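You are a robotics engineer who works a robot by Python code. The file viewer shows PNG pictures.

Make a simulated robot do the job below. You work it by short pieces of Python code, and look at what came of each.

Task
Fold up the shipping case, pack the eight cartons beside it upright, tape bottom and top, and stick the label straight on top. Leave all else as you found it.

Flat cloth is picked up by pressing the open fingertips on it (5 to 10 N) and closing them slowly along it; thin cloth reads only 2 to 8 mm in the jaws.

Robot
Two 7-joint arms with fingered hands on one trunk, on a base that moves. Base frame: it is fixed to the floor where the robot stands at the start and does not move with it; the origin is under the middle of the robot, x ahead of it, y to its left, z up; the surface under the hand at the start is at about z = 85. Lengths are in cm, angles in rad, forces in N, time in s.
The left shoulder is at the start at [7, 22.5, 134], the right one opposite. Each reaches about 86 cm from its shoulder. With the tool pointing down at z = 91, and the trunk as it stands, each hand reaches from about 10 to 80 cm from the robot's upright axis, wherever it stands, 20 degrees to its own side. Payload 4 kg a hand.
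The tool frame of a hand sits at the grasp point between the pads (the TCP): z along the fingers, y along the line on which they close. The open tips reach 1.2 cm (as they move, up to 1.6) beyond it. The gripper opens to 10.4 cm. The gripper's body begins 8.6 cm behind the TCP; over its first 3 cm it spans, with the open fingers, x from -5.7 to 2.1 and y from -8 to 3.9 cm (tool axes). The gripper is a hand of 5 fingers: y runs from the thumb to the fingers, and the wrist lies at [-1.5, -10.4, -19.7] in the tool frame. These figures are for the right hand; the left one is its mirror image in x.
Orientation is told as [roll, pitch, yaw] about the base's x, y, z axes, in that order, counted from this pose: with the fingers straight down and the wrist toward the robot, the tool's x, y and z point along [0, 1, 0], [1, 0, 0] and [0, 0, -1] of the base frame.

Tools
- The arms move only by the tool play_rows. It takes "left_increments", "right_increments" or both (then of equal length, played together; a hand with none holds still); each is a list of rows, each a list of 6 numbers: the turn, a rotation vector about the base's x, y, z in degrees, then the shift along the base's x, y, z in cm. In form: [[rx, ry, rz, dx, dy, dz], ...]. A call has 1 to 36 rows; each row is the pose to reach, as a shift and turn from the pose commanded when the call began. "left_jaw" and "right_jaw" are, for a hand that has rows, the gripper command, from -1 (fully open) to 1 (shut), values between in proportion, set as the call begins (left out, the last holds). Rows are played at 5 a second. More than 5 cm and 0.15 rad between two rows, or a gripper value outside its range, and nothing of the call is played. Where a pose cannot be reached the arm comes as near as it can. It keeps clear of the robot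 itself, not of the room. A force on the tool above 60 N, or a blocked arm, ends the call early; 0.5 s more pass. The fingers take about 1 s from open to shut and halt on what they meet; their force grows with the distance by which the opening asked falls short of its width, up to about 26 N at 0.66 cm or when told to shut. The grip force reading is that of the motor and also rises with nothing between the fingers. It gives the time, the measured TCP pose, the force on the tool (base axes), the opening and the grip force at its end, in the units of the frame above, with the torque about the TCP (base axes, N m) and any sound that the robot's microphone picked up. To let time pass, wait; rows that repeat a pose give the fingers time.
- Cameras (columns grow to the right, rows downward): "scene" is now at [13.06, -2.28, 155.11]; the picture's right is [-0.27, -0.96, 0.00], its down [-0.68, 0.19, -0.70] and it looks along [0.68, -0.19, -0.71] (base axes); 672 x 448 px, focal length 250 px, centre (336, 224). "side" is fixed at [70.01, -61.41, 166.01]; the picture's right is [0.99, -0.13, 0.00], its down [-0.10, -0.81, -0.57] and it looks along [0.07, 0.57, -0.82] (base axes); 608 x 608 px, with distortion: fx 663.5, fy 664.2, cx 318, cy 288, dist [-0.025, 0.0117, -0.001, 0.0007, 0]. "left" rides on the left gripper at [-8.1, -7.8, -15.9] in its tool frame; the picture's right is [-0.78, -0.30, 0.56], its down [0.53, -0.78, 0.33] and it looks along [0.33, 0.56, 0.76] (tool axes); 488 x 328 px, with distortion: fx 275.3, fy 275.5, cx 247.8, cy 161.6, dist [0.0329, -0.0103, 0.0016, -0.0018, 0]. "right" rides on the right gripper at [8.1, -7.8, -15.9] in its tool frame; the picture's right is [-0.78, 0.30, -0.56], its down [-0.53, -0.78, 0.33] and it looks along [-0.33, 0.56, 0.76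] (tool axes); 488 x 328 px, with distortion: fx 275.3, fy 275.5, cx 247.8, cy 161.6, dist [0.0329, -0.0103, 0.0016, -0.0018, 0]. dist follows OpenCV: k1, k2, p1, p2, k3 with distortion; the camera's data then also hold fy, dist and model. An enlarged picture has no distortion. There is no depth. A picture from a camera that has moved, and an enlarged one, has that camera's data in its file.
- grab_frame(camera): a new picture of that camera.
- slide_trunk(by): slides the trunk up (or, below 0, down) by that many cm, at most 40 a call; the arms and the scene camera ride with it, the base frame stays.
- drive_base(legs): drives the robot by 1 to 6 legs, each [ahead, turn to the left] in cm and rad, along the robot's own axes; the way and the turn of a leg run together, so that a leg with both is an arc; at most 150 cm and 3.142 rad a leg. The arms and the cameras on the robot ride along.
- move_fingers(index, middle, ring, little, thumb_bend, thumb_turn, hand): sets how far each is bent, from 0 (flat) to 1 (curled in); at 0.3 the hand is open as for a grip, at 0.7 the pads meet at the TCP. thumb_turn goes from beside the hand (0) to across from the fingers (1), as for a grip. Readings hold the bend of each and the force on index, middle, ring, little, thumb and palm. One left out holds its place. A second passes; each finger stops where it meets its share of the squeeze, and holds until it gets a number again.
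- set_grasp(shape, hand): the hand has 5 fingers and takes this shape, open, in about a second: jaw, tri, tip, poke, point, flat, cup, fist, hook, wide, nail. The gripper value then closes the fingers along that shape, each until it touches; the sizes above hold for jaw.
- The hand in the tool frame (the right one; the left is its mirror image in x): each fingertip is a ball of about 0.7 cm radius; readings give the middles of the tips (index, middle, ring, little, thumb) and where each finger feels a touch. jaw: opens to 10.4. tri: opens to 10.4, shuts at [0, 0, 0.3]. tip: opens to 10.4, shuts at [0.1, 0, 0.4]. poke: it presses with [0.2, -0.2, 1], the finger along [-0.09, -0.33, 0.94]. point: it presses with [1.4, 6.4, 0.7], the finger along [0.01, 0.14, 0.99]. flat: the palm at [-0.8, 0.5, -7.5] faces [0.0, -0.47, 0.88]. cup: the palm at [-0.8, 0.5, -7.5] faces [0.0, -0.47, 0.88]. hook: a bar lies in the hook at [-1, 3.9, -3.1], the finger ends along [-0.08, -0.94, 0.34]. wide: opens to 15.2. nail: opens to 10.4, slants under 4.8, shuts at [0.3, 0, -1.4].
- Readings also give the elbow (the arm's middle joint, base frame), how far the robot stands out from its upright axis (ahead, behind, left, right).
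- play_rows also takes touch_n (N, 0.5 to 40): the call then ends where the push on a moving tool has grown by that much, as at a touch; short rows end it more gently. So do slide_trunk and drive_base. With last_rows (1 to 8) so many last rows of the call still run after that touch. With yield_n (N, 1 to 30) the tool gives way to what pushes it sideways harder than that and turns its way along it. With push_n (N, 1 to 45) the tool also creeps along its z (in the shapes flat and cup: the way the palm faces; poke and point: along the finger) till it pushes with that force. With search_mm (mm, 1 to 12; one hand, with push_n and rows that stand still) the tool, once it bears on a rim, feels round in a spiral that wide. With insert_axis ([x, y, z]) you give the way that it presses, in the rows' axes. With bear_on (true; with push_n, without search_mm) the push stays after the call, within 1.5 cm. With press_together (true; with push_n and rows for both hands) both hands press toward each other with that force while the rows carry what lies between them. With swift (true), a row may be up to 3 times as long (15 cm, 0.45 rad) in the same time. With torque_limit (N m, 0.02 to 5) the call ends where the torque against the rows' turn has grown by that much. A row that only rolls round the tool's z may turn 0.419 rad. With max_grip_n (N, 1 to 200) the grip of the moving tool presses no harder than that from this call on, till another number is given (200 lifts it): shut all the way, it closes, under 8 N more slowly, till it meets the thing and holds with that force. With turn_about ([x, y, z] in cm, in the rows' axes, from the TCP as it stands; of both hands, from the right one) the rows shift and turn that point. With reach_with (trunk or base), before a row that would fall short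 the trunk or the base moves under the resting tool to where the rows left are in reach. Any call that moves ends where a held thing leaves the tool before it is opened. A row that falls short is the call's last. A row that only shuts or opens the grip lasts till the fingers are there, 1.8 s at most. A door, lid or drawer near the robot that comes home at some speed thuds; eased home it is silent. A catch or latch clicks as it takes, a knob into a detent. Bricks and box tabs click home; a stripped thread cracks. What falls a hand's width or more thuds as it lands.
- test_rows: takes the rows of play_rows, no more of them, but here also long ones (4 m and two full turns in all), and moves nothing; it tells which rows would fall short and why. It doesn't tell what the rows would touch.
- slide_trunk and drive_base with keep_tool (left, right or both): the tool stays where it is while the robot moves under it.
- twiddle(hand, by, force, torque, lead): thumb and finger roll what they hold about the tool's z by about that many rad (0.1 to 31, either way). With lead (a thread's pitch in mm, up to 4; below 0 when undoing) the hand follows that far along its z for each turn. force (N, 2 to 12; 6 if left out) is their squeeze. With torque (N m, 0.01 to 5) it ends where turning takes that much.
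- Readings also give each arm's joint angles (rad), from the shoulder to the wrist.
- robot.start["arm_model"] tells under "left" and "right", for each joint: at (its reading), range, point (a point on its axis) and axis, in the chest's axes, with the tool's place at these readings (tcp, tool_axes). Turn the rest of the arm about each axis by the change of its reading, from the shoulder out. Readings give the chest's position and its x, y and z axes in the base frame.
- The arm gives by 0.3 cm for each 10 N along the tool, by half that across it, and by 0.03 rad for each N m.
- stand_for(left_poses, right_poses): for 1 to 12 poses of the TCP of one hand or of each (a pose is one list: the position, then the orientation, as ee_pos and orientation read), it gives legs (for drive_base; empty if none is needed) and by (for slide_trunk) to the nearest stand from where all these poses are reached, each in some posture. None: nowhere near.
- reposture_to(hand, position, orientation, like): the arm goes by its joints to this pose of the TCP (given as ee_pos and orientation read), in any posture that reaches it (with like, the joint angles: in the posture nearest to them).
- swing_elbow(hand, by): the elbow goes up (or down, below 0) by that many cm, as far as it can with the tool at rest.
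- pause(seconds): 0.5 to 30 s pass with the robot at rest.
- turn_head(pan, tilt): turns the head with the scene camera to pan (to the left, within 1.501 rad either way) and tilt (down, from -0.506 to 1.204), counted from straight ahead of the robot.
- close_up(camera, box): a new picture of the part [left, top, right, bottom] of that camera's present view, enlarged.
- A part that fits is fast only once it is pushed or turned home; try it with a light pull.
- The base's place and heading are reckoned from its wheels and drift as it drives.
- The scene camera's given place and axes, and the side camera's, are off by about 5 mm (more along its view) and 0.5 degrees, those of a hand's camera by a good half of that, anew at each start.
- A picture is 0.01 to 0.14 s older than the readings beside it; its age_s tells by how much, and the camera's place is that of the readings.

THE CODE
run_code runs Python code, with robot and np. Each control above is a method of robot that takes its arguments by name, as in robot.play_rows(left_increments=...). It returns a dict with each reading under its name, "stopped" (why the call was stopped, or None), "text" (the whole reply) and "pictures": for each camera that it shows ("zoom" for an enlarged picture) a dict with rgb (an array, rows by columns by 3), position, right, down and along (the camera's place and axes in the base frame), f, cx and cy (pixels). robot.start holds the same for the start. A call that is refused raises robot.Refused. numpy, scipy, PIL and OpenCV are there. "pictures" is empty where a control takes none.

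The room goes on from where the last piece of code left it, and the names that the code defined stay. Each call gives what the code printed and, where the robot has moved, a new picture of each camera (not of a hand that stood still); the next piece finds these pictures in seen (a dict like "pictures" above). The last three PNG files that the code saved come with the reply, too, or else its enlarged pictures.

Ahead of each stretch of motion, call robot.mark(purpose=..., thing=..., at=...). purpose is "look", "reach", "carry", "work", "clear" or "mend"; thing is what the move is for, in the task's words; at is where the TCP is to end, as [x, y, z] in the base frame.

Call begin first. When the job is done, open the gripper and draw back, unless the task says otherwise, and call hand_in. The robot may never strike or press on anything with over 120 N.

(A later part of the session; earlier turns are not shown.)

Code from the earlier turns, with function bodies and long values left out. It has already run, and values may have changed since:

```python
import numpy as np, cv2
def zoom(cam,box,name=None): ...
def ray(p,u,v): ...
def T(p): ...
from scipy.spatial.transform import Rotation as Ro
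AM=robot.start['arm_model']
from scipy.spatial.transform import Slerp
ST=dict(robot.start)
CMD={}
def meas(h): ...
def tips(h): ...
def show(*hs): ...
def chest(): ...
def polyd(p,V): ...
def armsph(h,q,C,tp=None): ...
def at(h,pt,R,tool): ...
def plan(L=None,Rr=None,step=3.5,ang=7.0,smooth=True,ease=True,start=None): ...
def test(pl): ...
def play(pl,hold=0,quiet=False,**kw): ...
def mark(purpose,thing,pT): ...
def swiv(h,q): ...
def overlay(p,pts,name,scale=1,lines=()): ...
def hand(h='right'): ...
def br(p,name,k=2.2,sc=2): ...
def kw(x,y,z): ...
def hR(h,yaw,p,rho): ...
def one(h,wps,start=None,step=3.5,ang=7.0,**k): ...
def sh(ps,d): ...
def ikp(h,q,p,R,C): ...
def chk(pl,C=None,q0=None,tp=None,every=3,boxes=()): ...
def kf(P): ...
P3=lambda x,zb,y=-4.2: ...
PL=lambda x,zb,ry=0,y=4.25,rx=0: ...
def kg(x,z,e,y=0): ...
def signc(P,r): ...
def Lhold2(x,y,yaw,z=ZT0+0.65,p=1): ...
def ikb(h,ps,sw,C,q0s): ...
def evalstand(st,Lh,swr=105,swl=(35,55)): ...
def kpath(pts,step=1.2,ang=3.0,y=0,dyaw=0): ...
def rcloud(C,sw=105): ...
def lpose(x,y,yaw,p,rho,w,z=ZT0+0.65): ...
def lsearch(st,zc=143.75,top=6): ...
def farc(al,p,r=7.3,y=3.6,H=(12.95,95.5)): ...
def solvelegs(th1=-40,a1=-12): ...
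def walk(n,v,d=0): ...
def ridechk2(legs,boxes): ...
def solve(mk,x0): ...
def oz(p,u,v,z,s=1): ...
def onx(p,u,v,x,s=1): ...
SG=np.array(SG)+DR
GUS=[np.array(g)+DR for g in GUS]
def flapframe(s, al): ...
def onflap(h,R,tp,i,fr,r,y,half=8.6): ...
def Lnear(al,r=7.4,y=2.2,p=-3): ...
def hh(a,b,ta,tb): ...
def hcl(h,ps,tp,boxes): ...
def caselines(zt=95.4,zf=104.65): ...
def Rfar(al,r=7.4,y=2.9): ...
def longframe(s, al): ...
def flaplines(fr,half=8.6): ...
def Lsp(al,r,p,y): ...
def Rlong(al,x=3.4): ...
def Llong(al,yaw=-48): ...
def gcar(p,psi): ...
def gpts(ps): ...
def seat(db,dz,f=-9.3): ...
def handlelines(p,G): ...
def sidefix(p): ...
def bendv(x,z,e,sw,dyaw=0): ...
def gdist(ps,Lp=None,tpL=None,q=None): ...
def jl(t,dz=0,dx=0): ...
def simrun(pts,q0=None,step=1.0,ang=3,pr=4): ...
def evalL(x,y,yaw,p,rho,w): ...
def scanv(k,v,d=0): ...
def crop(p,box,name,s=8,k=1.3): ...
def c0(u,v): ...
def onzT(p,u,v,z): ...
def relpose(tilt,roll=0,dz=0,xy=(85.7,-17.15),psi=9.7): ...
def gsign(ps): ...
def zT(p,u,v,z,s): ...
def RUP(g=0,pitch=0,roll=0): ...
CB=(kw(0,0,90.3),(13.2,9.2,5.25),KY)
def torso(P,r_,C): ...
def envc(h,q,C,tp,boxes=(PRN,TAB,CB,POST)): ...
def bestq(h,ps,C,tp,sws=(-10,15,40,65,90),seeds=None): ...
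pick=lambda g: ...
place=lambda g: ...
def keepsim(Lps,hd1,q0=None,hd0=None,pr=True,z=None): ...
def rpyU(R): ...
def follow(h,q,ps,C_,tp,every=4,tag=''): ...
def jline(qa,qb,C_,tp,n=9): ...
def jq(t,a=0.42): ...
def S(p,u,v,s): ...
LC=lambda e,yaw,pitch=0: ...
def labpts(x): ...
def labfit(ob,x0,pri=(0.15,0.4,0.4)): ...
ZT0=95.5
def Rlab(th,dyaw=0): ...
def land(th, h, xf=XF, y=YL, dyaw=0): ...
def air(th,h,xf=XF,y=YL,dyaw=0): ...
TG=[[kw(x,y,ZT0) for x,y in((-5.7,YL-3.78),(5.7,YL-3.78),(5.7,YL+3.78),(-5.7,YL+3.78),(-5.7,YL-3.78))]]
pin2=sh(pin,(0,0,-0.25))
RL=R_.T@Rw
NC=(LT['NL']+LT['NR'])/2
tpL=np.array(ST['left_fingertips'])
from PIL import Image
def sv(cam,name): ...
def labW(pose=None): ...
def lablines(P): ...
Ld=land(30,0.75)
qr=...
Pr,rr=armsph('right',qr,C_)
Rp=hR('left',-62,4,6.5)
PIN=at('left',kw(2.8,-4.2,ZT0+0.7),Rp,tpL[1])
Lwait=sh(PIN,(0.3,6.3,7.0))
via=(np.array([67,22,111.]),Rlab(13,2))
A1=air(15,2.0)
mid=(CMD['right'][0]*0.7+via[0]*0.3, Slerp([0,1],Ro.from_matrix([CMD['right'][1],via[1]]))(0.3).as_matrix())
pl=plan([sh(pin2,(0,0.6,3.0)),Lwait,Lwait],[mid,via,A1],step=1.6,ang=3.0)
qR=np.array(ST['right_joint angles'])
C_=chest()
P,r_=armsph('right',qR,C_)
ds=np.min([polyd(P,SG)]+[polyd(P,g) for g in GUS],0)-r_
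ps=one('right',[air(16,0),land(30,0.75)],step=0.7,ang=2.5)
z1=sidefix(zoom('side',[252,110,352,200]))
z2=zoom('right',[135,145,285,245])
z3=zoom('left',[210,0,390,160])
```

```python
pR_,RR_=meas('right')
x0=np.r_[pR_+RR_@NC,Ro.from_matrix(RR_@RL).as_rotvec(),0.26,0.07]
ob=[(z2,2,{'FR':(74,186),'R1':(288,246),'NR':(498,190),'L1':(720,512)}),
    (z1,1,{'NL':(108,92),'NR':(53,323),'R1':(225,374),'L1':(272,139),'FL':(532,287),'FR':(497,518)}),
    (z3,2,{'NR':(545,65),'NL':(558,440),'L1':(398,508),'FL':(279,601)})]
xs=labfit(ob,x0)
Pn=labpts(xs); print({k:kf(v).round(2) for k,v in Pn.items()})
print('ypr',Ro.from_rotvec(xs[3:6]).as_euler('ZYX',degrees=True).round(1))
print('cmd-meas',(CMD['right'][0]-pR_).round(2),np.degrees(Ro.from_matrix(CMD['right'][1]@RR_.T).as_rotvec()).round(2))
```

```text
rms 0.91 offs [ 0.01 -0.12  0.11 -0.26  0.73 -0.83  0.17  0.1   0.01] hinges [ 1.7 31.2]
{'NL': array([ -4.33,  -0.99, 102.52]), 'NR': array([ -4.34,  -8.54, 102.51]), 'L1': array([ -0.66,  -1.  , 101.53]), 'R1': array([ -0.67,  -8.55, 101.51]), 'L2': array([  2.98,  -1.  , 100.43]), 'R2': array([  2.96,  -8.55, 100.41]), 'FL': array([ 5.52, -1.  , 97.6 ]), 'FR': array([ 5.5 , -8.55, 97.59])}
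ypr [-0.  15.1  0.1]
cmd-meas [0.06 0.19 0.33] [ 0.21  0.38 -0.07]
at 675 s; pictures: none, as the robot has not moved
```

```python
dz=(0,0.25,0.3)
W1=sh(air(16,0),dz); W2=sh(land(30,0.75),dz)
Lh=sh(PIN,(0,0,2.6))
pl=plan([sh(Lwait,(0,-1.0,-0.5)),Lh],[W1,W2],step=0.8,ang=2.0)
q_=chk(pl,tp={'left':tpL},every=0,boxes=[CB])
C_=chest(); q=np.array(ST['left_joint angles']); mn=[]
for lp,rp in zip(pl['left'],pl['right']):
    q,_,_=ikp('left',q,*lp,C_); P,r_=armsph('left',q,C_,tpL); W=labW(rp); X=np.array([W[a]*(1-t)+W[b]*t for a,b in (('NL','NR'),('L1','R1'),('L2','R2'),('FL','FR')) for t in np.linspace(0,1,7)]); X[:,2]=np.maximum(X[:,2],ZT0+np.clip((5.7-kf(X)[:,0])*0.25,0,9))
    mn.append(round(float((np.linalg.norm(P[:,None]-X[None],axis=2)-r_[:,None]).min()),1))
print(mn)
assert min(mn)>1.0
mark('carry','label',W2[0])
r=play(pl,hold=1,touch_n=4)
z1=sidefix(zoom('side',[235,110,365,215])); overlay(z1,[], 'a.png',1,TG)
z2=zoom('right',[110,120,310,255]); overlay(z2,[],'b.png',2,TG)
z3=robot.grab_frame(camera='left')['pictures']['left']; overlay(z3,[],'c.png',2,TG)
print(kf(tips('right')).round(2)); print(kf(tips('left')).round(2)); hand('right')
```

```text
n 12 {'l sign': (21.3, 11, 18), 'l err': (-0.0, 11, 0), 'l wall': (2.5, 0, 7), 'l elbwall': (2.5, 0, 7), 'l box': (2.2, 11, 27), 'r sign': (2.0, 1, 18), 'r err': (-0.0, 11, 0), 'r box': (0.6, 11, 33), 'arms': (3.1, 9, 0)}
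[2.5, 2.6, 2.7, 2.9, 3.1, 3.2, 3.3, 3.2, 2.6, 2.0, 1.5, 1.2]
["left joints allow a turn about the tool's z of: [0.349, -1.047]", "right joints allow a turn about the tool's z of: [3.491, -2.269]", 'stops so far: 2']
left p [70.64 31.08 99.26] rpy [  7.   4. -61.] F [ 0.5 -0.1 -0.7] Tq [0.01 0.   0.  ] w 9.37 ff [0.0, 0.1, 0.0, 0.0, 0.1, 0.0] elb [ 36.  43. 128.] q [ 1.07  0.05 -1.42  0.87  1.57 -0.92 -1.1 ]
right p [66.68 26.55 99.36] rpy [-24.  60. 168.] F [-0.3  0.8 -0.8] Tq [ 0.01 -0.01  0.03] w 1.8 ff [0.0, 0.8, 0.0, 0.0, 0.1, 0.0] elb [ 66.  -6. 125.] q [ 0.94  0.45 -1.63  1.74  0.46 -1.32 -1.13]
[[ -4.93  -5.14  97.62]
 [ -5.36  -3.43  97.8 ]
 [ -9.56  -3.44 103.02]
 [-10.1   -2.59 103.67]
 [ -3.58  -4.69 100.68]]
[[  1.27  -5.01  98.44]
 [  2.85  -4.07  98.59]
 [  4.25  -3.32  99.18]
 [  5.47  -2.89 101.11]
 [ -3.21   4.76  99.33]]
tips [[0.89, 1.57, 0.45], [-0.87, 1.8, 0.38], [-2.53, -0.65, -5.63], [-3.56, -0.85, -6.2], [0.03, -1.69, 0.3]]
bend [0.63, 0.62, 0.95, 0.96, 0.63, 1.0] ff [0.0, 0.8, 0.0, 0.0, 0.1, 0.0] grip 0.1
['right_touch: [-, [-0.91, 1.07, 0.39], -, -, -]']
at 678 s; pictures: scene, right, left, side, a.png, b.png, c.png
```

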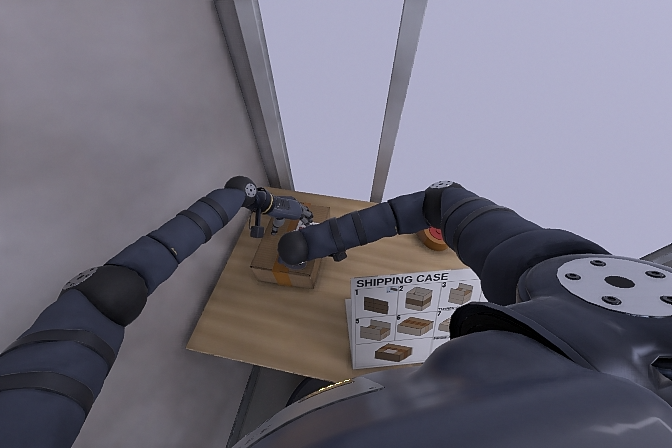

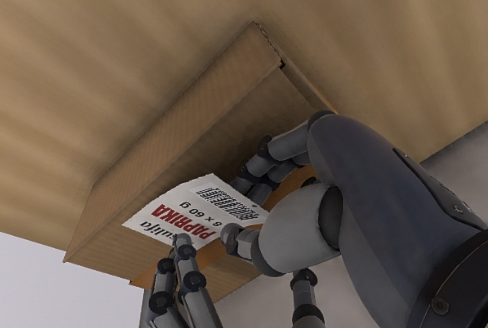

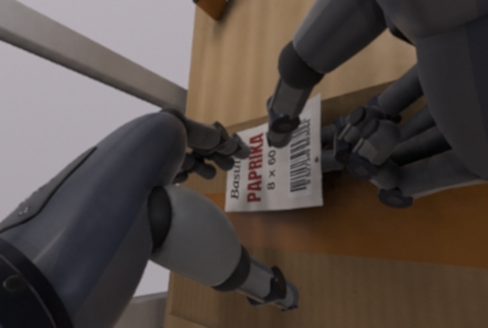

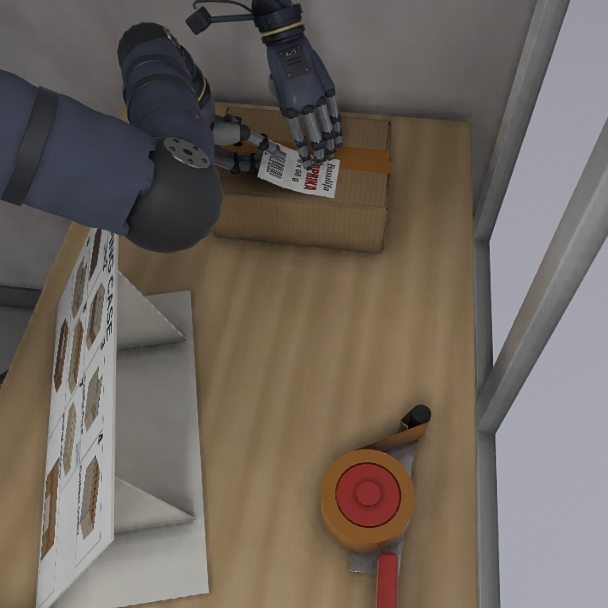

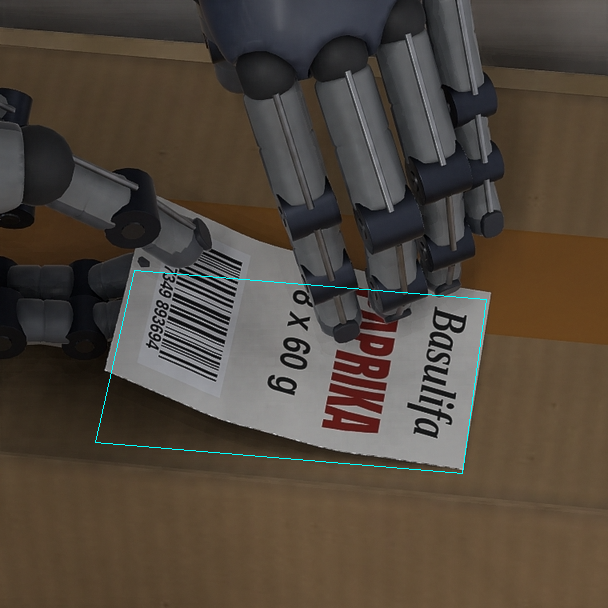

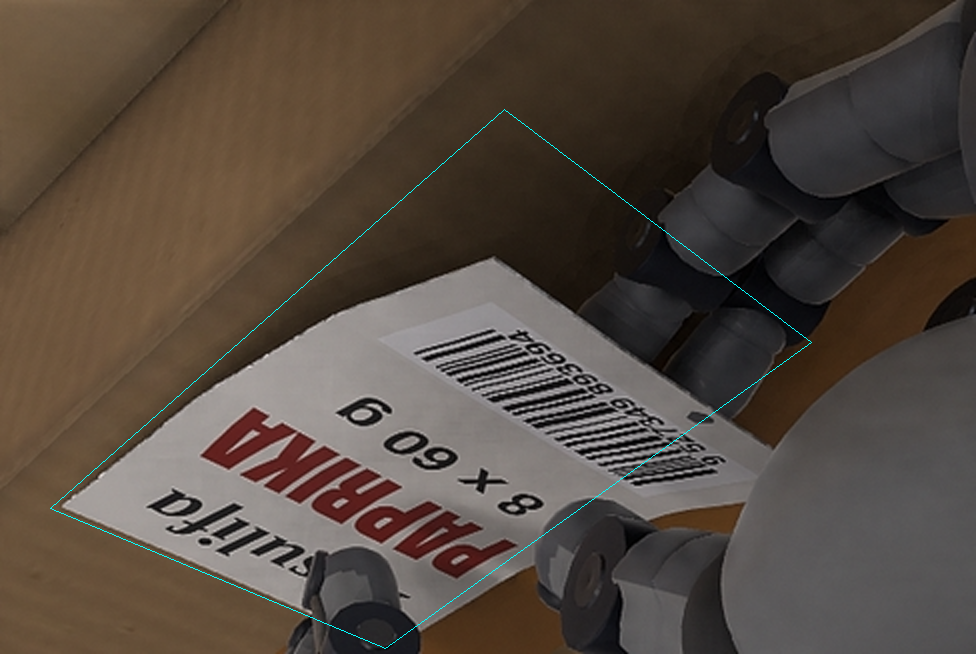

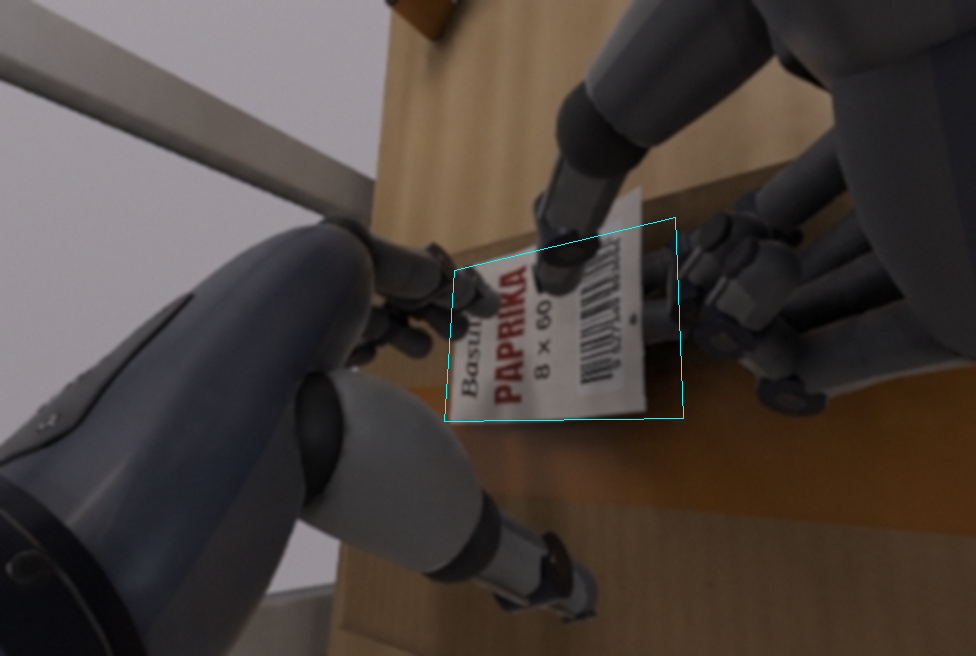

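```python
P1=sh(PIN,(0,0,-0.55))
ps=[sh(PIN,(0,0,z)) for z in (2.1,1.4,0.8,0.4,0.1,-0.15,-0.35,-0.55)]
mark('work','label',P1[0])
r=play({'left':ps},hold=5); show('right')
def look3():
    z1=sidefix(zoom('side',[235,110,365,215])); overlay(z1,[], 'a.png',1,TG)
    z2=zoom('right',[110,120,310,255]); overlay(z2,[],'b.png',2,TG)
    z3=zoom('left',[170,70,410,231]); overlay(z3,[],'c.png',2,TG)
    return z1,z2,z3
Z=look3()
print(kf(tips('left')).round(2)); hand('left'); hand('right')
```

```text
["left joints allow a turn about the tool's z of: [0.349, -1.047]", 'stops so far: 2']
left p [70.76 31.02 96.78] rpy [  7.   2. -61.] F [-0.9  2.  12.5] Tq [-0.6  -0.33  0.  ] w 9.46 ff [6.5, 6.0, 0.1, 0.0, 0.0, 0.0] elb [ 36.  42. 127.] q [ 1.02  0.01 -1.39  0.77  1.59 -0.89 -1.21]
right p [66.64 26.51 99.44] rpy [-24.  60. 168.] F [ 0.8  0.3 -0.4] Tq [0.04 0.01 0.02] w 1.7 ff [0.0, 0.0, 0.0, 0.0, 0.0, 0.2] elb [ 66.  -6. 125.] q [ 0.94  0.45 -1.63  1.74  0.45 -1.32 -1.13]
[[ 1.5  -4.94 95.89]
 [ 2.99 -4.14 96.26]
 [ 4.37 -3.38 96.85]
 [ 5.56 -2.91 98.8 ]
 [-3.09  4.69 96.7 ]]
tips [[-0.59, 5.3, 0.62], [1.13, 5.3, 0.45], [2.77, 5.28, 0.05], [4.26, 5.36, -1.74], [0.08, -5.38, 0.3]]
bend [0.34, 0.35, 0.35, 0.35, 0.33, 0.98] ff [6.5, 6.0, 0.1, 0.0, 0.0, 0.0] grip 0.1
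['left_touch: [[-0.86, 5.63, 0.79], [0.69, 5.34, 1.16], -, -, -]']
tips [[0.89, 1.57, 0.45], [-0.84, 1.55, 0.42], [-2.53, -0.65, -5.63], [-3.56, -0.85, -6.2], [0.03, -1.69, 0.3]]
bend [0.63, 0.63, 0.95, 0.96, 0.63, 1.0] ff [0.0, 0.0, 0.0, 0.0, 0.0, 0.2] grip 0.1
[]
at 681 s; pictures: scene, left, side, a.png, b.png, c.png
```

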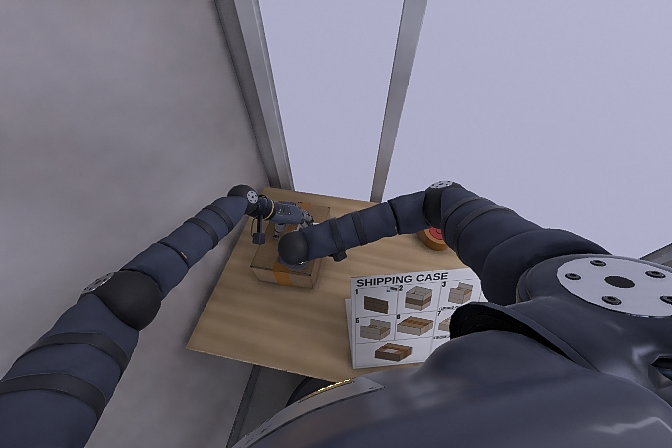

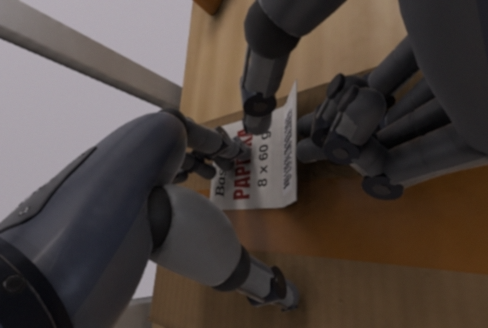

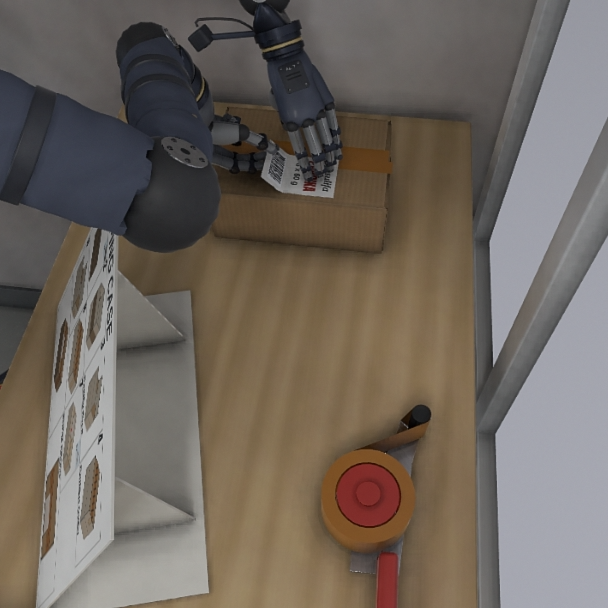

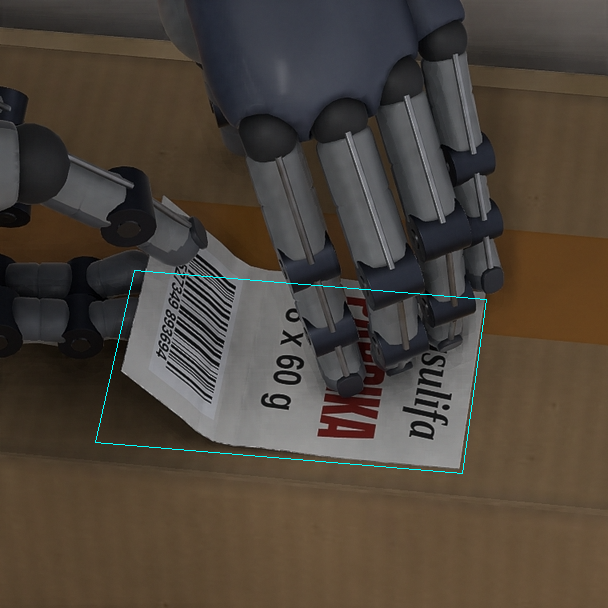

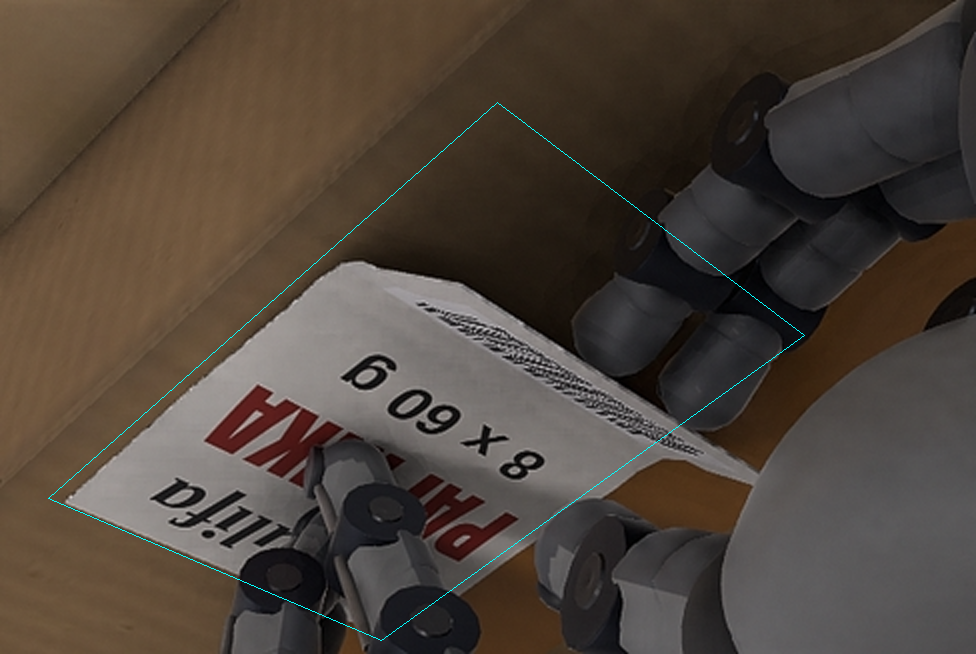

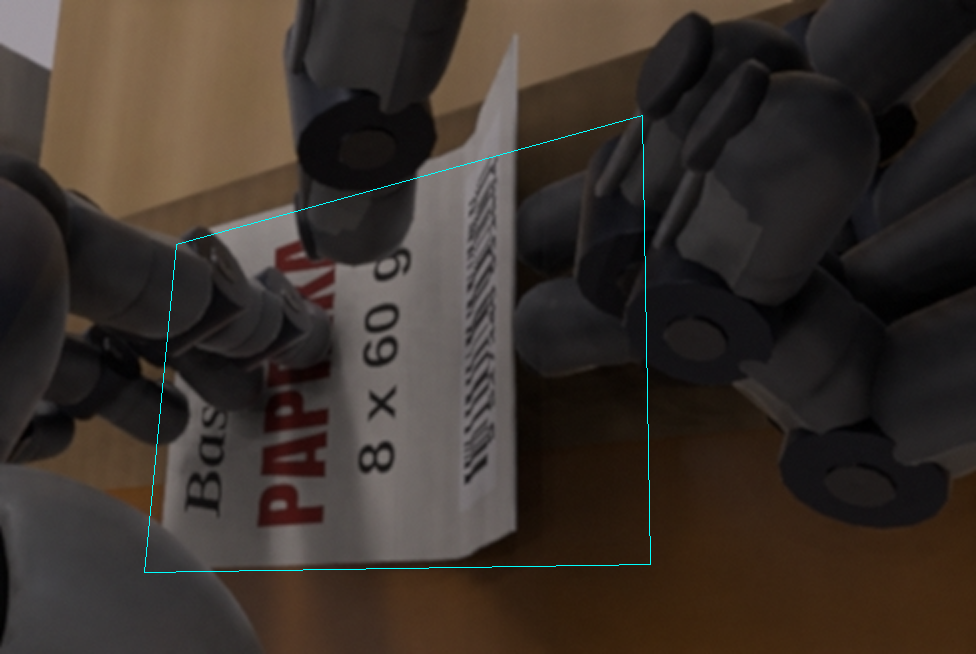

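```python
z1,z2,z3=Z
def tri_(obs):
    A=np.zeros((3,3)); b=np.zeros(3)
    for p,s,(u,v) in obs:
        o,d=ray(p,(u+.5)/s-.5,(v+.5)/s-.5); o,d=T(o),T(d); d=d/np.linalg.norm(d); M=np.eye(3)-np.outer(d,d); A+=M; b+=M@o
    return np.linalg.solve(A,b)
print('NR',kf(tri_([(z1,1,(122,371)),(z3,2,(516,33)),(z2,2,(465,283))])).round(2))
print('NL',kf(tri_([(z1,1,(163,196)),(z3,2,(516,528))])).round(2))
print('R1',kf(tri_([(z1,1,(214,440)),(z3,2,(472,143)),(z2,2,(345,262))])).round(2))
print('FR',kf(tri_([(z1,1,(462,467)),(z2,2,(64,501))])).round(2))
print(kf(tips('right')).round(2))
c0=CMD['right']
Rout=(np.array([72,13,119.]),Rlab(13,2))
for W in ([sh(c0,(-1.6,0.3,0.5)),sh(c0,(-2.6,0.5,3.5)),(np.array([65,22,111.]),Rlab(18,2)),Rout],):
    ps=one('right',W,step=2.0,ang=4.0)
    q_=chk({'right':ps},tp={'left':tpL},every=2,boxes=[CB])
    tpR=np.array(ST['right_fingertips'])
    for s_ in ps[:7]: print(kf(tpR[[0,1,4]]@s_[1].T+s_[0]).round(1).tolist())
```

```text
NR [-4.83 -8.23 98.68]
NL [-4.83 -0.65 98.55]
R1 [-2.24 -8.2  95.93]
FR [ 5.67 -7.9  95.46]
[[ -4.97  -5.18  97.7 ]
 [ -5.24  -3.51  98.08]
 [ -9.6   -3.48 103.11]
 [-10.15  -2.64 103.75]
 [ -3.63  -4.73 100.76]]
0 r [ 66.  27. 100.] elb [ 65.  -5. 125.] [ 0.9  0.4 -1.6  1.8  0.5 -1.3 -1.1]
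2 r [ 64.  27. 103.] elb [ 66.  -5. 126.] [ 1.   0.4 -1.6  1.8  0.5 -1.4 -1.1]
4 r [ 64.  26. 106.] elb [ 67.  -5. 127.] [ 1.   0.5 -1.6  1.9  0.5 -1.5 -1.1]
6 r [ 65.  23. 109.] elb [ 68.  -6. 130.] [ 1.1  0.5 -1.7  2.1  0.4 -1.6 -1. ]
8 r [ 65.  21. 112.] elb [ 69.  -7. 133.] [ 1.2  0.6 -1.8  2.2  0.4 -1.7 -1. ]
10 r [ 67.  19. 115.] elb [ 70.  -9. 136.] [ 1.3  0.6 -1.9  2.3  0.5 -1.6 -0.9]
12 r [ 69.  16. 117.] elb [ 71. -12. 139.] [ 1.4  0.7 -1.9  2.4  0.5 -1.6 -1. ]
14 r [ 71.  14. 119.] elb [ 70. -17. 141.] [ 1.5  0.9 -1.9  2.4  0.5 -1.5 -1. ]
15 r [ 72.  13. 119.] elb [ 70. -18. 141.] [ 1.5  0.9 -1.9  2.4  0.5 -1.5 -1. ]
n 16 {'r sign': (3.0, 1, 18), 'r err': (-0.0, 15, 0), 'r box': (0.8, 0, 33), 'arms': (1.6, 3, 0)}
[[-5.8, -4.9, 97.9], [-6.1, -3.3, 98.3], [-4.5, -4.5, 101.0]]
[[-6.9, -4.7, 99.1], [-7.2, -3.1, 99.4], [-5.6, -4.3, 102.1]]
[[-7.4, -4.6, 101.1], [-7.7, -3.0, 101.5], [-6.0, -4.2, 104.1]]
[[-7.3, -4.9, 102.8], [-7.6, -3.3, 103.2], [-6.1, -4.5, 105.9]]
[[-7.1, -5.8, 104.5], [-7.4, -4.1, 104.8], [-6.0, -5.3, 107.6]]
[[-6.9, -7.0, 106.1], [-7.2, -5.3, 106.5], [-5.9, -6.5, 109.3]]
[[-6.6, -8.3, 107.7], [-7.0, -6.6, 108.0], [-5.8, -7.8, 110.9]]
at 681 s; pictures: none, as the robot has not moved
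```

```python
Rout=(np.array([70,14,117.]),Rlab(14,2))
W=[sh(c0,(-1.7,0.0,0.35)),sh(c0,(-2.2,-0.6,3.5)),(np.array([66,21.5,110.5]),Rlab(20,2)),Rout]
ps=[sh(c0,(-0.5,0,0.05))]+one('right',W,start=sh(c0,(-0.5,0,0.05)),step=1.8,ang=4.0)
q_=chk({'right':ps},tp={'left':tpL},every=0,boxes=[CB])
for s_ in ps[:6]: print(kf(tpR[[0,1,4]]@s_[1].T+s_[0]).round(1).tolist())
```

```text
n 16 {'r sign': (2.6, 1, 18), 'r err': (-0.0, 15, 0), 'r box': (0.6, 0, 33), 'arms': (2.7, 4, 0)}
[[-5.3, -5.1, 97.8], [-5.6, -3.5, 98.2], [-3.9, -4.7, 100.8]]
[[-6.3, -5.1, 98.0], [-6.5, -3.5, 98.3], [-4.9, -4.7, 101.0]]
[[-6.8, -5.3, 99.1], [-7.1, -3.6, 99.5], [-5.5, -4.8, 102.2]]
[[-7.0, -5.7, 101.0], [-7.3, -4.0, 101.4], [-5.6, -5.2, 104.1]]
[[-6.9, -6.2, 102.6], [-7.2, -4.6, 103.0], [-5.6, -5.8, 105.7]]
[[-6.6, -7.0, 104.2], [-6.9, -5.3, 104.5], [-5.5, -6.5, 107.3]]
at 681 s; pictures: none, as the robot has not moved
```

```python
mark('clear','label',Rout[0])
r=play({'right':ps}); show('left')
z1=sidefix(zoom('side',[235,110,365,215])); overlay(z1,[], 'a.png',1,TG)
z2=robot.grab_frame(camera='right')['pictures']['right']; overlay(z2,[],'b.png',2,TG)
z3=zoom('left',[170,70,410,231]); overlay(z3,[],'c.png',2,TG)
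```

```text
["right joints allow a turn about the tool's z of: [5.236, -1.571]", 'stops so far: 2']
right p [ 69.71  14.02 116.89] rpy [-35.  75. 159.] F [0.2 0.3 0. ] Tq [-0.02 -0.   -0.03] w 1.7 ff [0.0, 0.0, 0.0, 0.1, 0.1, 0.0] elb [ 69. -17. 134.] q [ 1.15  0.88 -1.63  2.39  0.4  -1.64 -1.17]
left p [70.71 31.01 96.83] rpy [  7.   2. -62.] F [-2.1  2.4 13.2] Tq [-0.64 -0.29 -0.06] w 9.35 ff [7.6, 5.3, 0.0, 0.0, 0.0, 0.0] elb [ 36.  42. 127.] q [ 1.02  0.01 -1.39  0.77  1.59 -0.89 -1.21]
at 686 s; pictures: scene, right, side, a.png, b.png, c.png
```

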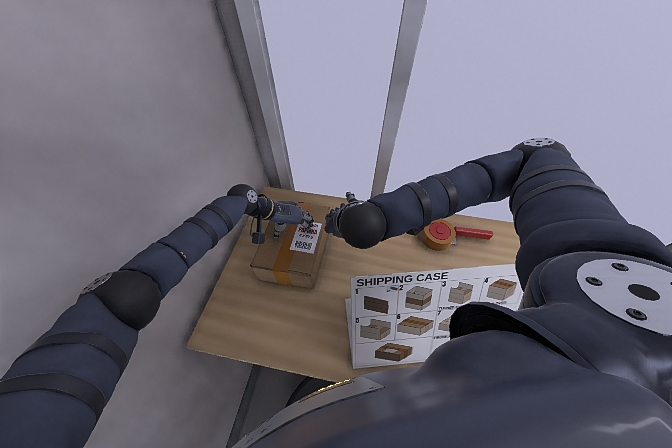

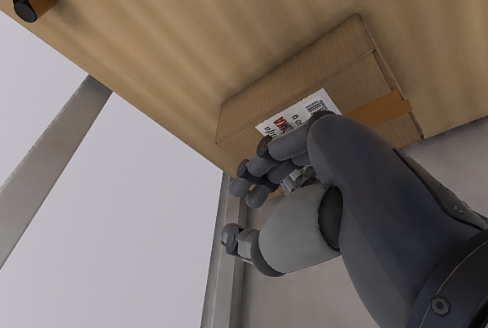

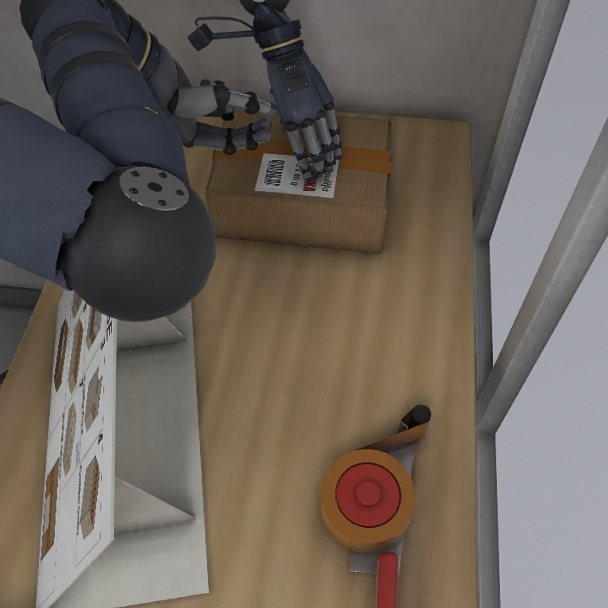

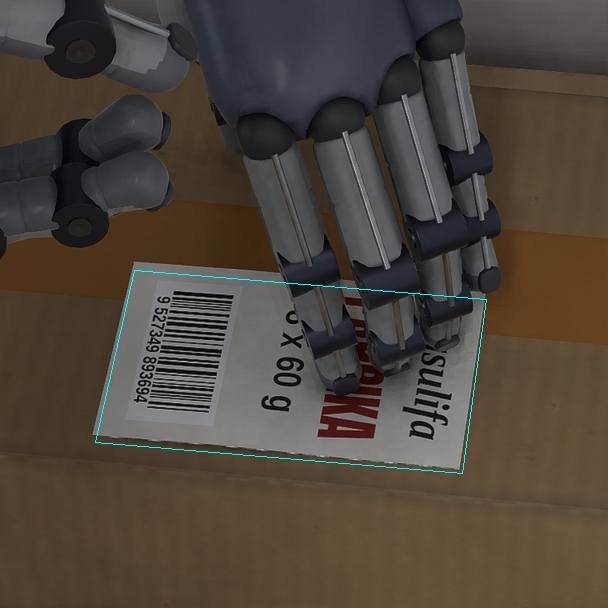

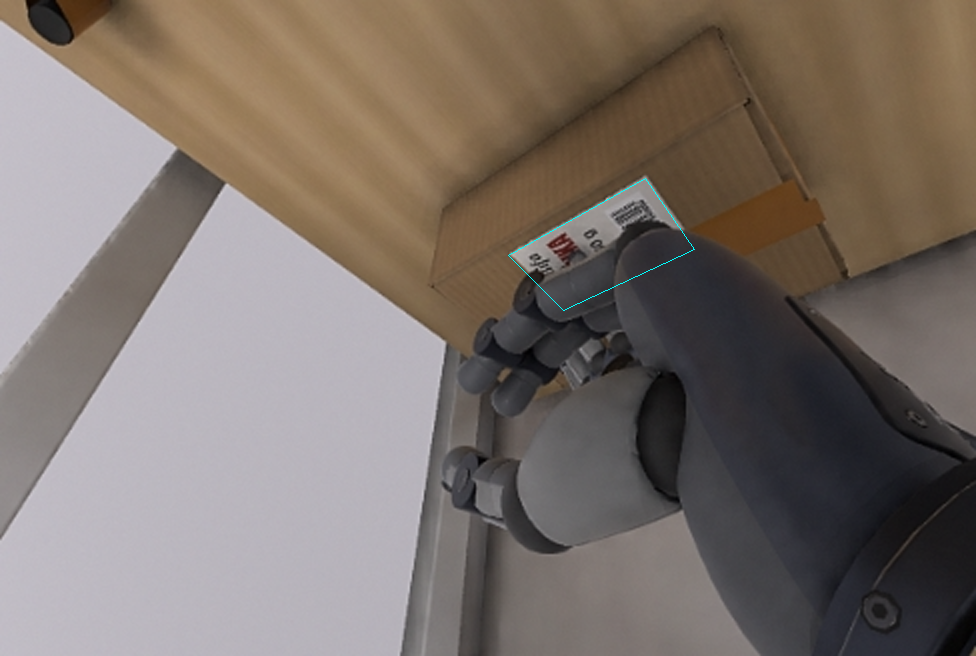

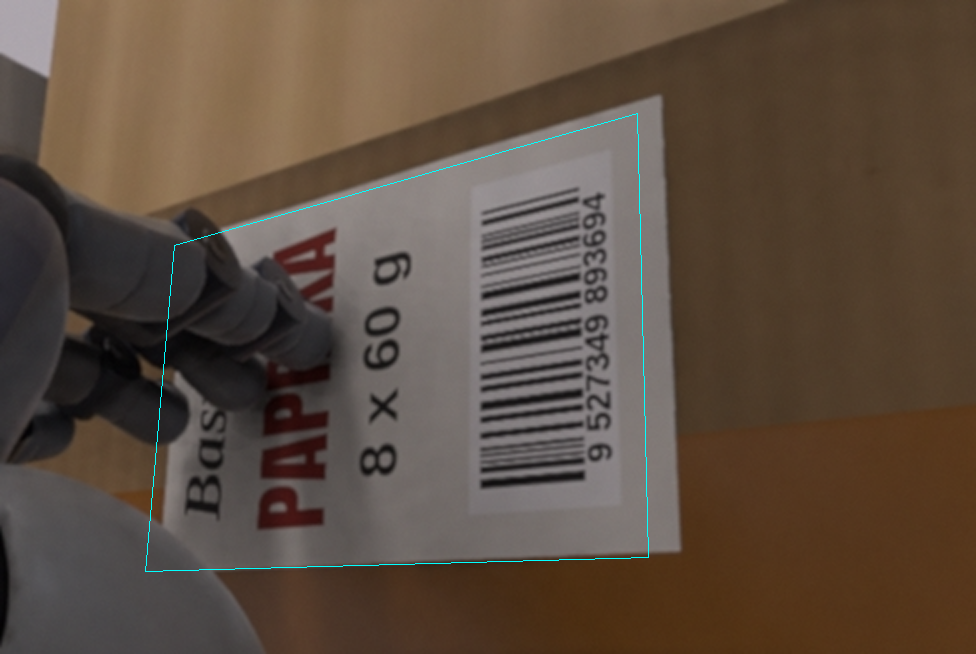

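```python
def LP(x,y=-3.9,z=0): return at('left',kw(x,y,ZT0+0.7+z),Rp,tpL[1])
def hop(xa,xb,d0=-0.55,d1=-0.65,ya=-3.9,yb=-3.9):
    ps=[LP(xa,ya,0.1),LP(xa*0.9+xb*0.1,ya*0.9+yb*0.1,0.9),LP((xa+xb)/2,(ya+yb)/2,1.3),LP(xa*0.1+xb*0.9,ya*0.1+yb*0.9,1.1),LP(xb,yb,0.55),LP(xb,yb,0.1),LP(xb,yb,-0.3),LP(xb,yb,d1)]
    return ps+[ps[-1]]*4
h1=hop(2.8,4.6,ya=-4.2); h2=hop(4.6,0.7); h3=hop(0.7,-3.1)
q_=chk({'left':h1+h2+h3},tp={'left':tpL},every=6,boxes=[CB]); test({'left':h1+h2+h3})
```

```text
0 l [71. 31. 97.] elb [ 36.  42. 127.] [ 1.   0.  -1.4  0.8  1.6 -0.9 -1.2]
6 l [72. 31. 96.] elb [ 38.  39. 127.] [ 1.1 -0.1 -1.4  0.6  1.7 -0.9 -1.3]
12 l [72. 31. 97.] elb [ 38.  40. 128.] [ 1.1 -0.1 -1.4  0.6  1.7 -0.9 -1.3]
18 l [69. 31. 96.] elb [ 35.  44. 127.] [ 1.   0.1 -1.5  0.9  1.6 -0.9 -1.1]
24 l [69. 31. 97.] elb [ 35.  45. 127.] [ 1.   0.1 -1.5  0.9  1.6 -0.9 -1.1]
30 l [65. 31. 96.] elb [ 31.  48. 126.] [ 1.   0.2 -1.5  1.1  1.5 -0.8 -1. ]
35 l [65. 31. 96.] elb [ 31.  47. 126.] [ 1.   0.2 -1.5  1.1  1.5 -0.8 -1. ]
n 36 {'l sign': (20.9, 35, 18), 'l err': (-0.0, 35, 0), 'l wall': (0.6, 28, 7), 'l elbwall': (0.6, 28, 7), 'l box': (-1.0, 35, 27), 'arms': (12.7, 27, 0)}
TEST: every row is in reach
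at 686 s; pictures: scene, side
```

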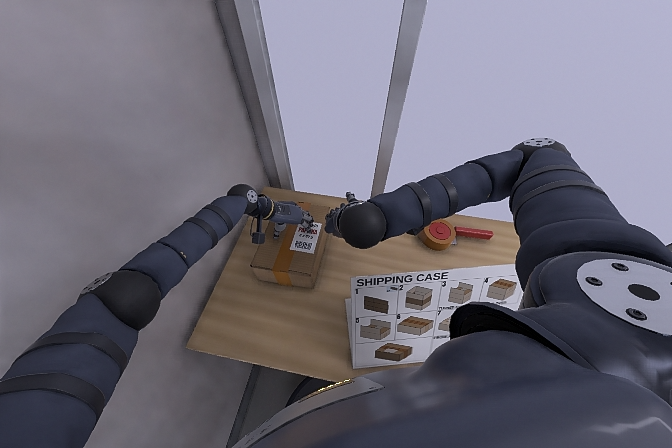

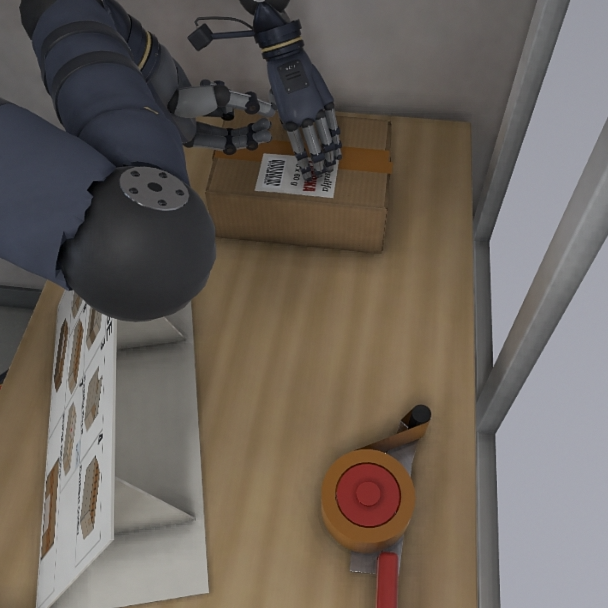

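```python
C_=chest(); rg=np.array(AM['left']['range']); print(rg.T.round(2))
def LPy(x,y,z,yaw,p=4,rho=6.5): return at('left',kw(x,y,ZT0+0.7+z),hR('left',yaw,p,rho),tpL[1])
for xm,ym in ((-3.1,-3.9),(0.7,-3.9)):
  for yaw in (-62,-70,-78,-86,-94):
    ps=one('left',[LPy(xm,ym,1.0,yaw)],step=1,ang=3); q=np.array(ST['left_joint angles'])
    for s_ in ps: q,e1,e2=ikp('left',q,*s_,C_)
    P,r_=armsph('left',q,C_,tpL); dw=54-P[:,1]-r_
    print(xm,yaw,'wall %.1f(%d)'%(dw.min(),dw.argmin()),'elb',P[7].round(0),q.round(2),'margin %.2f'%min((q-rg[:,0]).min(),(rg[:,1]-q).min()),'err %.2f'%e1)
```

```text
[[-1.15 -0.4  -2.57  0.03 -2.86 -2.01 -3.  ]
 [ 2.97  2.57  2.57  2.51  2.86  2.01  3.  ]]
-3.1 -62 wall 0.8(7) elb [ 31.  48. 126.] [ 1.01  0.24 -1.47  1.19  1.47 -0.87 -0.95] margin 0.64 err 0.00
-3.1 -70 wall 1.9(7) elb [ 32.  47. 126.] [ 1.02  0.19 -1.43  1.07  1.57 -0.96 -1.19] margin 0.59 err 0.00
-3.1 -78 wall 3.3(7) elb [ 34.  45. 126.] [ 1.03  0.13 -1.4   0.94  1.64 -1.05 -1.41] margin 0.53 err 0.00
-3.1 -86 wall 5.2(7) elb [ 36.  43. 127.] [ 1.04  0.05 -1.38  0.78  1.68 -1.16 -1.62] margin 0.45 err 0.00
-3.1 -94 wall 7.9(7) elb [ 38.  41. 128.] [ 1.08 -0.06 -1.38  0.57  1.73 -1.26 -1.84] margin 0.35 err 0.01
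0.7 -62 wall 3.8(7) elb [ 34.  45. 127.] [ 1.03  0.11 -1.43  0.96  1.53 -0.9  -1.07] margin 0.51 err 0.01
0.7 -70 wall 5.4(7) elb [ 36.  43. 127.] [ 1.04  0.05 -1.39  0.81  1.62 -0.99 -1.32] margin 0.45 err 0.00
0.7 -78 wall 7.7(7) elb [ 38.  41. 128.] [ 1.07 -0.05 -1.37  0.62  1.7  -1.09 -1.57] margin 0.36 err 0.01
0.7 -86 wall 8.7(17) elb [ 41.  36. 130.] [ 1.12 -0.23 -1.37  0.23  1.79 -1.22 -1.89] margin 0.17 err 0.02
0.7 -94 wall 9.1(17) elb [ 42.  33. 131.] [ 1.14 -0.32 -1.35  0.05  1.79 -1.31 -2.09] margin 0.02 err 2.15
at 686 s; pictures: none, as the robot has not moved
```

```python
def hop2(a,b,d1=-0.65,hold=4):
    a,b=np.array(a,float),np.array(b,float); ps=[]
    for t,z in ((0,0.15),(0.1,0.9),(0.4,1.3),(0.7,1.3),(0.95,1.0),(1,0.55),(1,0.1),(1,-0.3),(1,d1)):
        x,y,yw=a+(b-a)*t; ps.append(LPy(x,y,z,yw))
    return ps+[ps[-1]]*hold
A0_,Af,Am,An=(2.8,-4.2,-62),(4.5,-3.8,-61),(0.7,-3.9,-69),(-2.9,-4.0,-80)
h1=hop2(A0_,Af); h2=hop2(Af,Am); h3=hop2(Am,An)
q_=chk({'left':h1+h2+h3},tp={'left':tpL},every=0,boxes=[CB])
mark('work','label',h1[-1][0]); r=play({'left':h1}); print(kf(tips('left')).round(2)[[0,1,4]].tolist())
z1=sidefix(zoom('side',[235,110,365,215])); overlay(z1,[], 'a.png',1,TG)
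ok=(not r['stopped']) and T(ST['left_contact_force'])[2]<25
if ok:
    mark('work','label',h2[-1][0]); r=play({'left':h2}); print(kf(tips('left')).round(2)[[0,1,4]].tolist())
z1=sidefix(zoom('side',[235,110,365,215])); overlay(z1,[], 'b.png',1,TG)
z3=zoom('left',[140,70,380,231]); overlay(z3,[],'c.png',2,TG)
```

```text
n 39 {'l sign': (21.0, 0, 18), 'l err': (-0.0, 38, 0), 'l wall': (3.8, 30, 7), 'l elbwall': (3.8, 30, 7), 'l box': (-1.0, 38, 27), 'arms': (13.3, 29, 0)}
["left joints allow a turn about the tool's z of: [0.175, -0.349]", 'stops so far: 2']
left p [72.2  31.46 96.82] rpy [  7.   2. -60.] F [-1.3  4.5 14.7] Tq [-0.67 -0.3   0.02] w 9.32 ff [10.5, 3.7, 0.0, 0.1, 0.1, 0.0] elb [ 37.  40. 127.] q [ 1.03 -0.06 -1.35  0.64  1.6  -0.91 -1.27]
[[2.95, -4.51, 96.17], [4.49, -3.65, 96.29], [-1.71, 5.1, 96.75]]
["left joints allow a turn about the tool's z of: [0.349, -2.269]", 'stops so far: 2']
left p [69.11 31.84 96.92] rpy [  7.   3. -68.] F [-4.   3.3 12.2] Tq [-0.69 -0.16 -0.15] w 9.29 ff [11.0, 1.6, 0.0, 0.1, 0.1, 0.0] elb [ 35.  43. 126.] q [ 1.02  0.04 -1.39  0.79  1.64 -0.96 -1.34]
[[-0.89, -4.21, 96.21], [0.8, -3.73, 96.37], [-4.12, 5.8, 96.87]]
at 691 s; pictures: scene, left, side, a.png, b.png, c.png
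```

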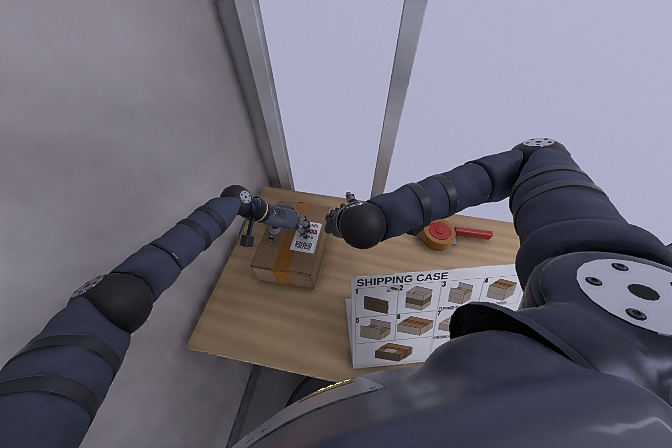

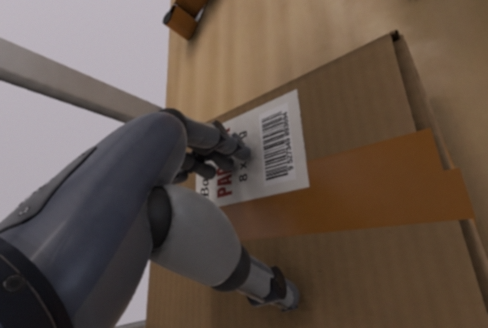

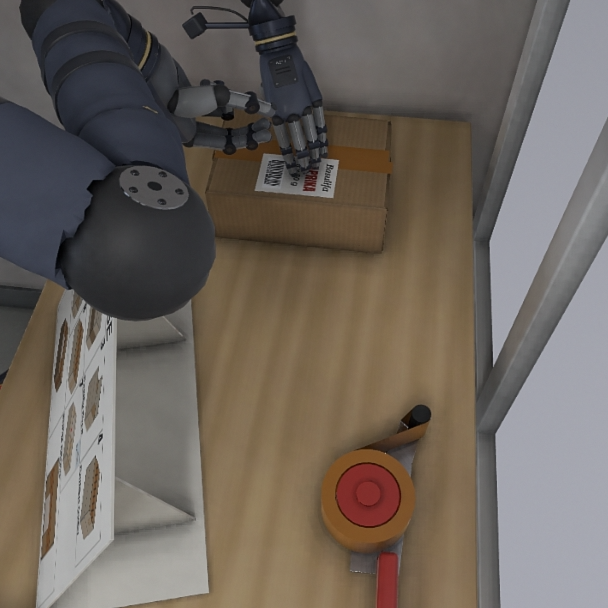

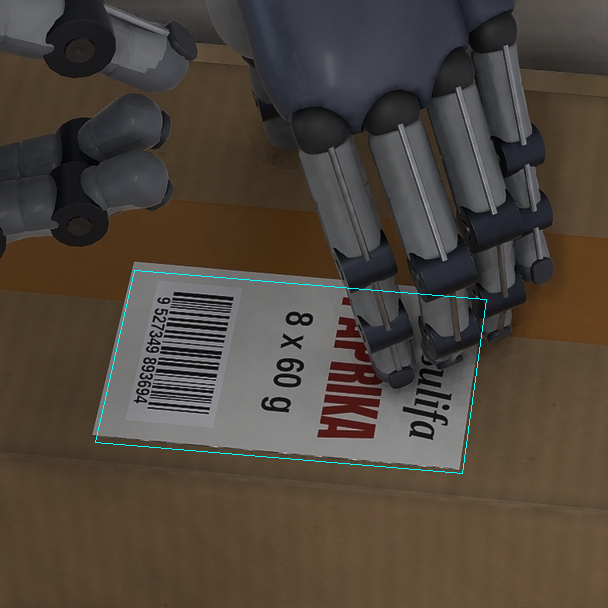

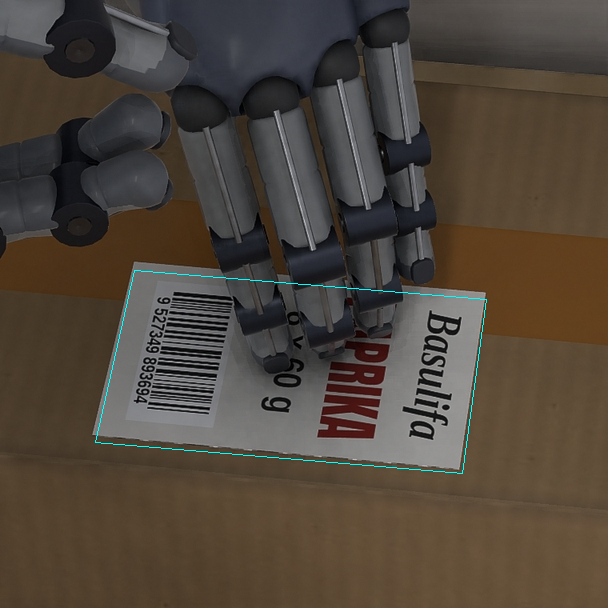

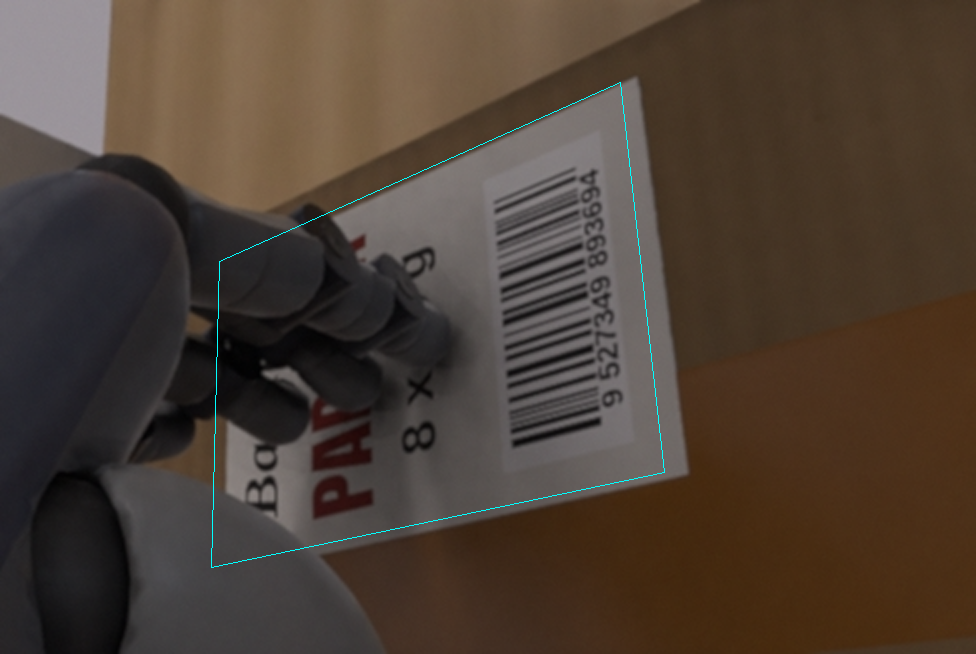

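```python
h3=hop2(Am,An,d1=-0.7,hold=5)
mark('work','label',h3[-1][0]); r=play({'left':h3}); print(kf(tips('left')).round(2)[[0,1,4]].tolist())
z1=sidefix(zoom('side',[235,110,365,215])); overlay(z1,[], 'a.png',1,TG)
z3=zoom('left',[140,70,380,231]); overlay(z3,[],'c.png',2,TG)
z2=zoom('right',[200,10,440,171]); br(z2,'b.png',1.4,2)
```

```text
["left joints allow a turn about the tool's z of: [0.524, -2.618]", 'stops so far: 2']
left p [66.36 32.15 96.71] rpy [  7.   2. -79.] F [-3.   3.4 14. ] Tq [-0.76 -0.15 -0.01] w 9.15 ff [5.5, 9.1, 0.1, 0.0, 0.0, 0.1] elb [ 34.  44. 126.] q [ 1.    0.1  -1.37  0.86  1.66 -1.07 -1.51]
[[-4.61, -4.31, 96.01], [-2.89, -3.89, 96.21], [-5.86, 6.37, 96.64]]
at 695 s; pictures: scene, left, side, a.png, c.png, b.png
```

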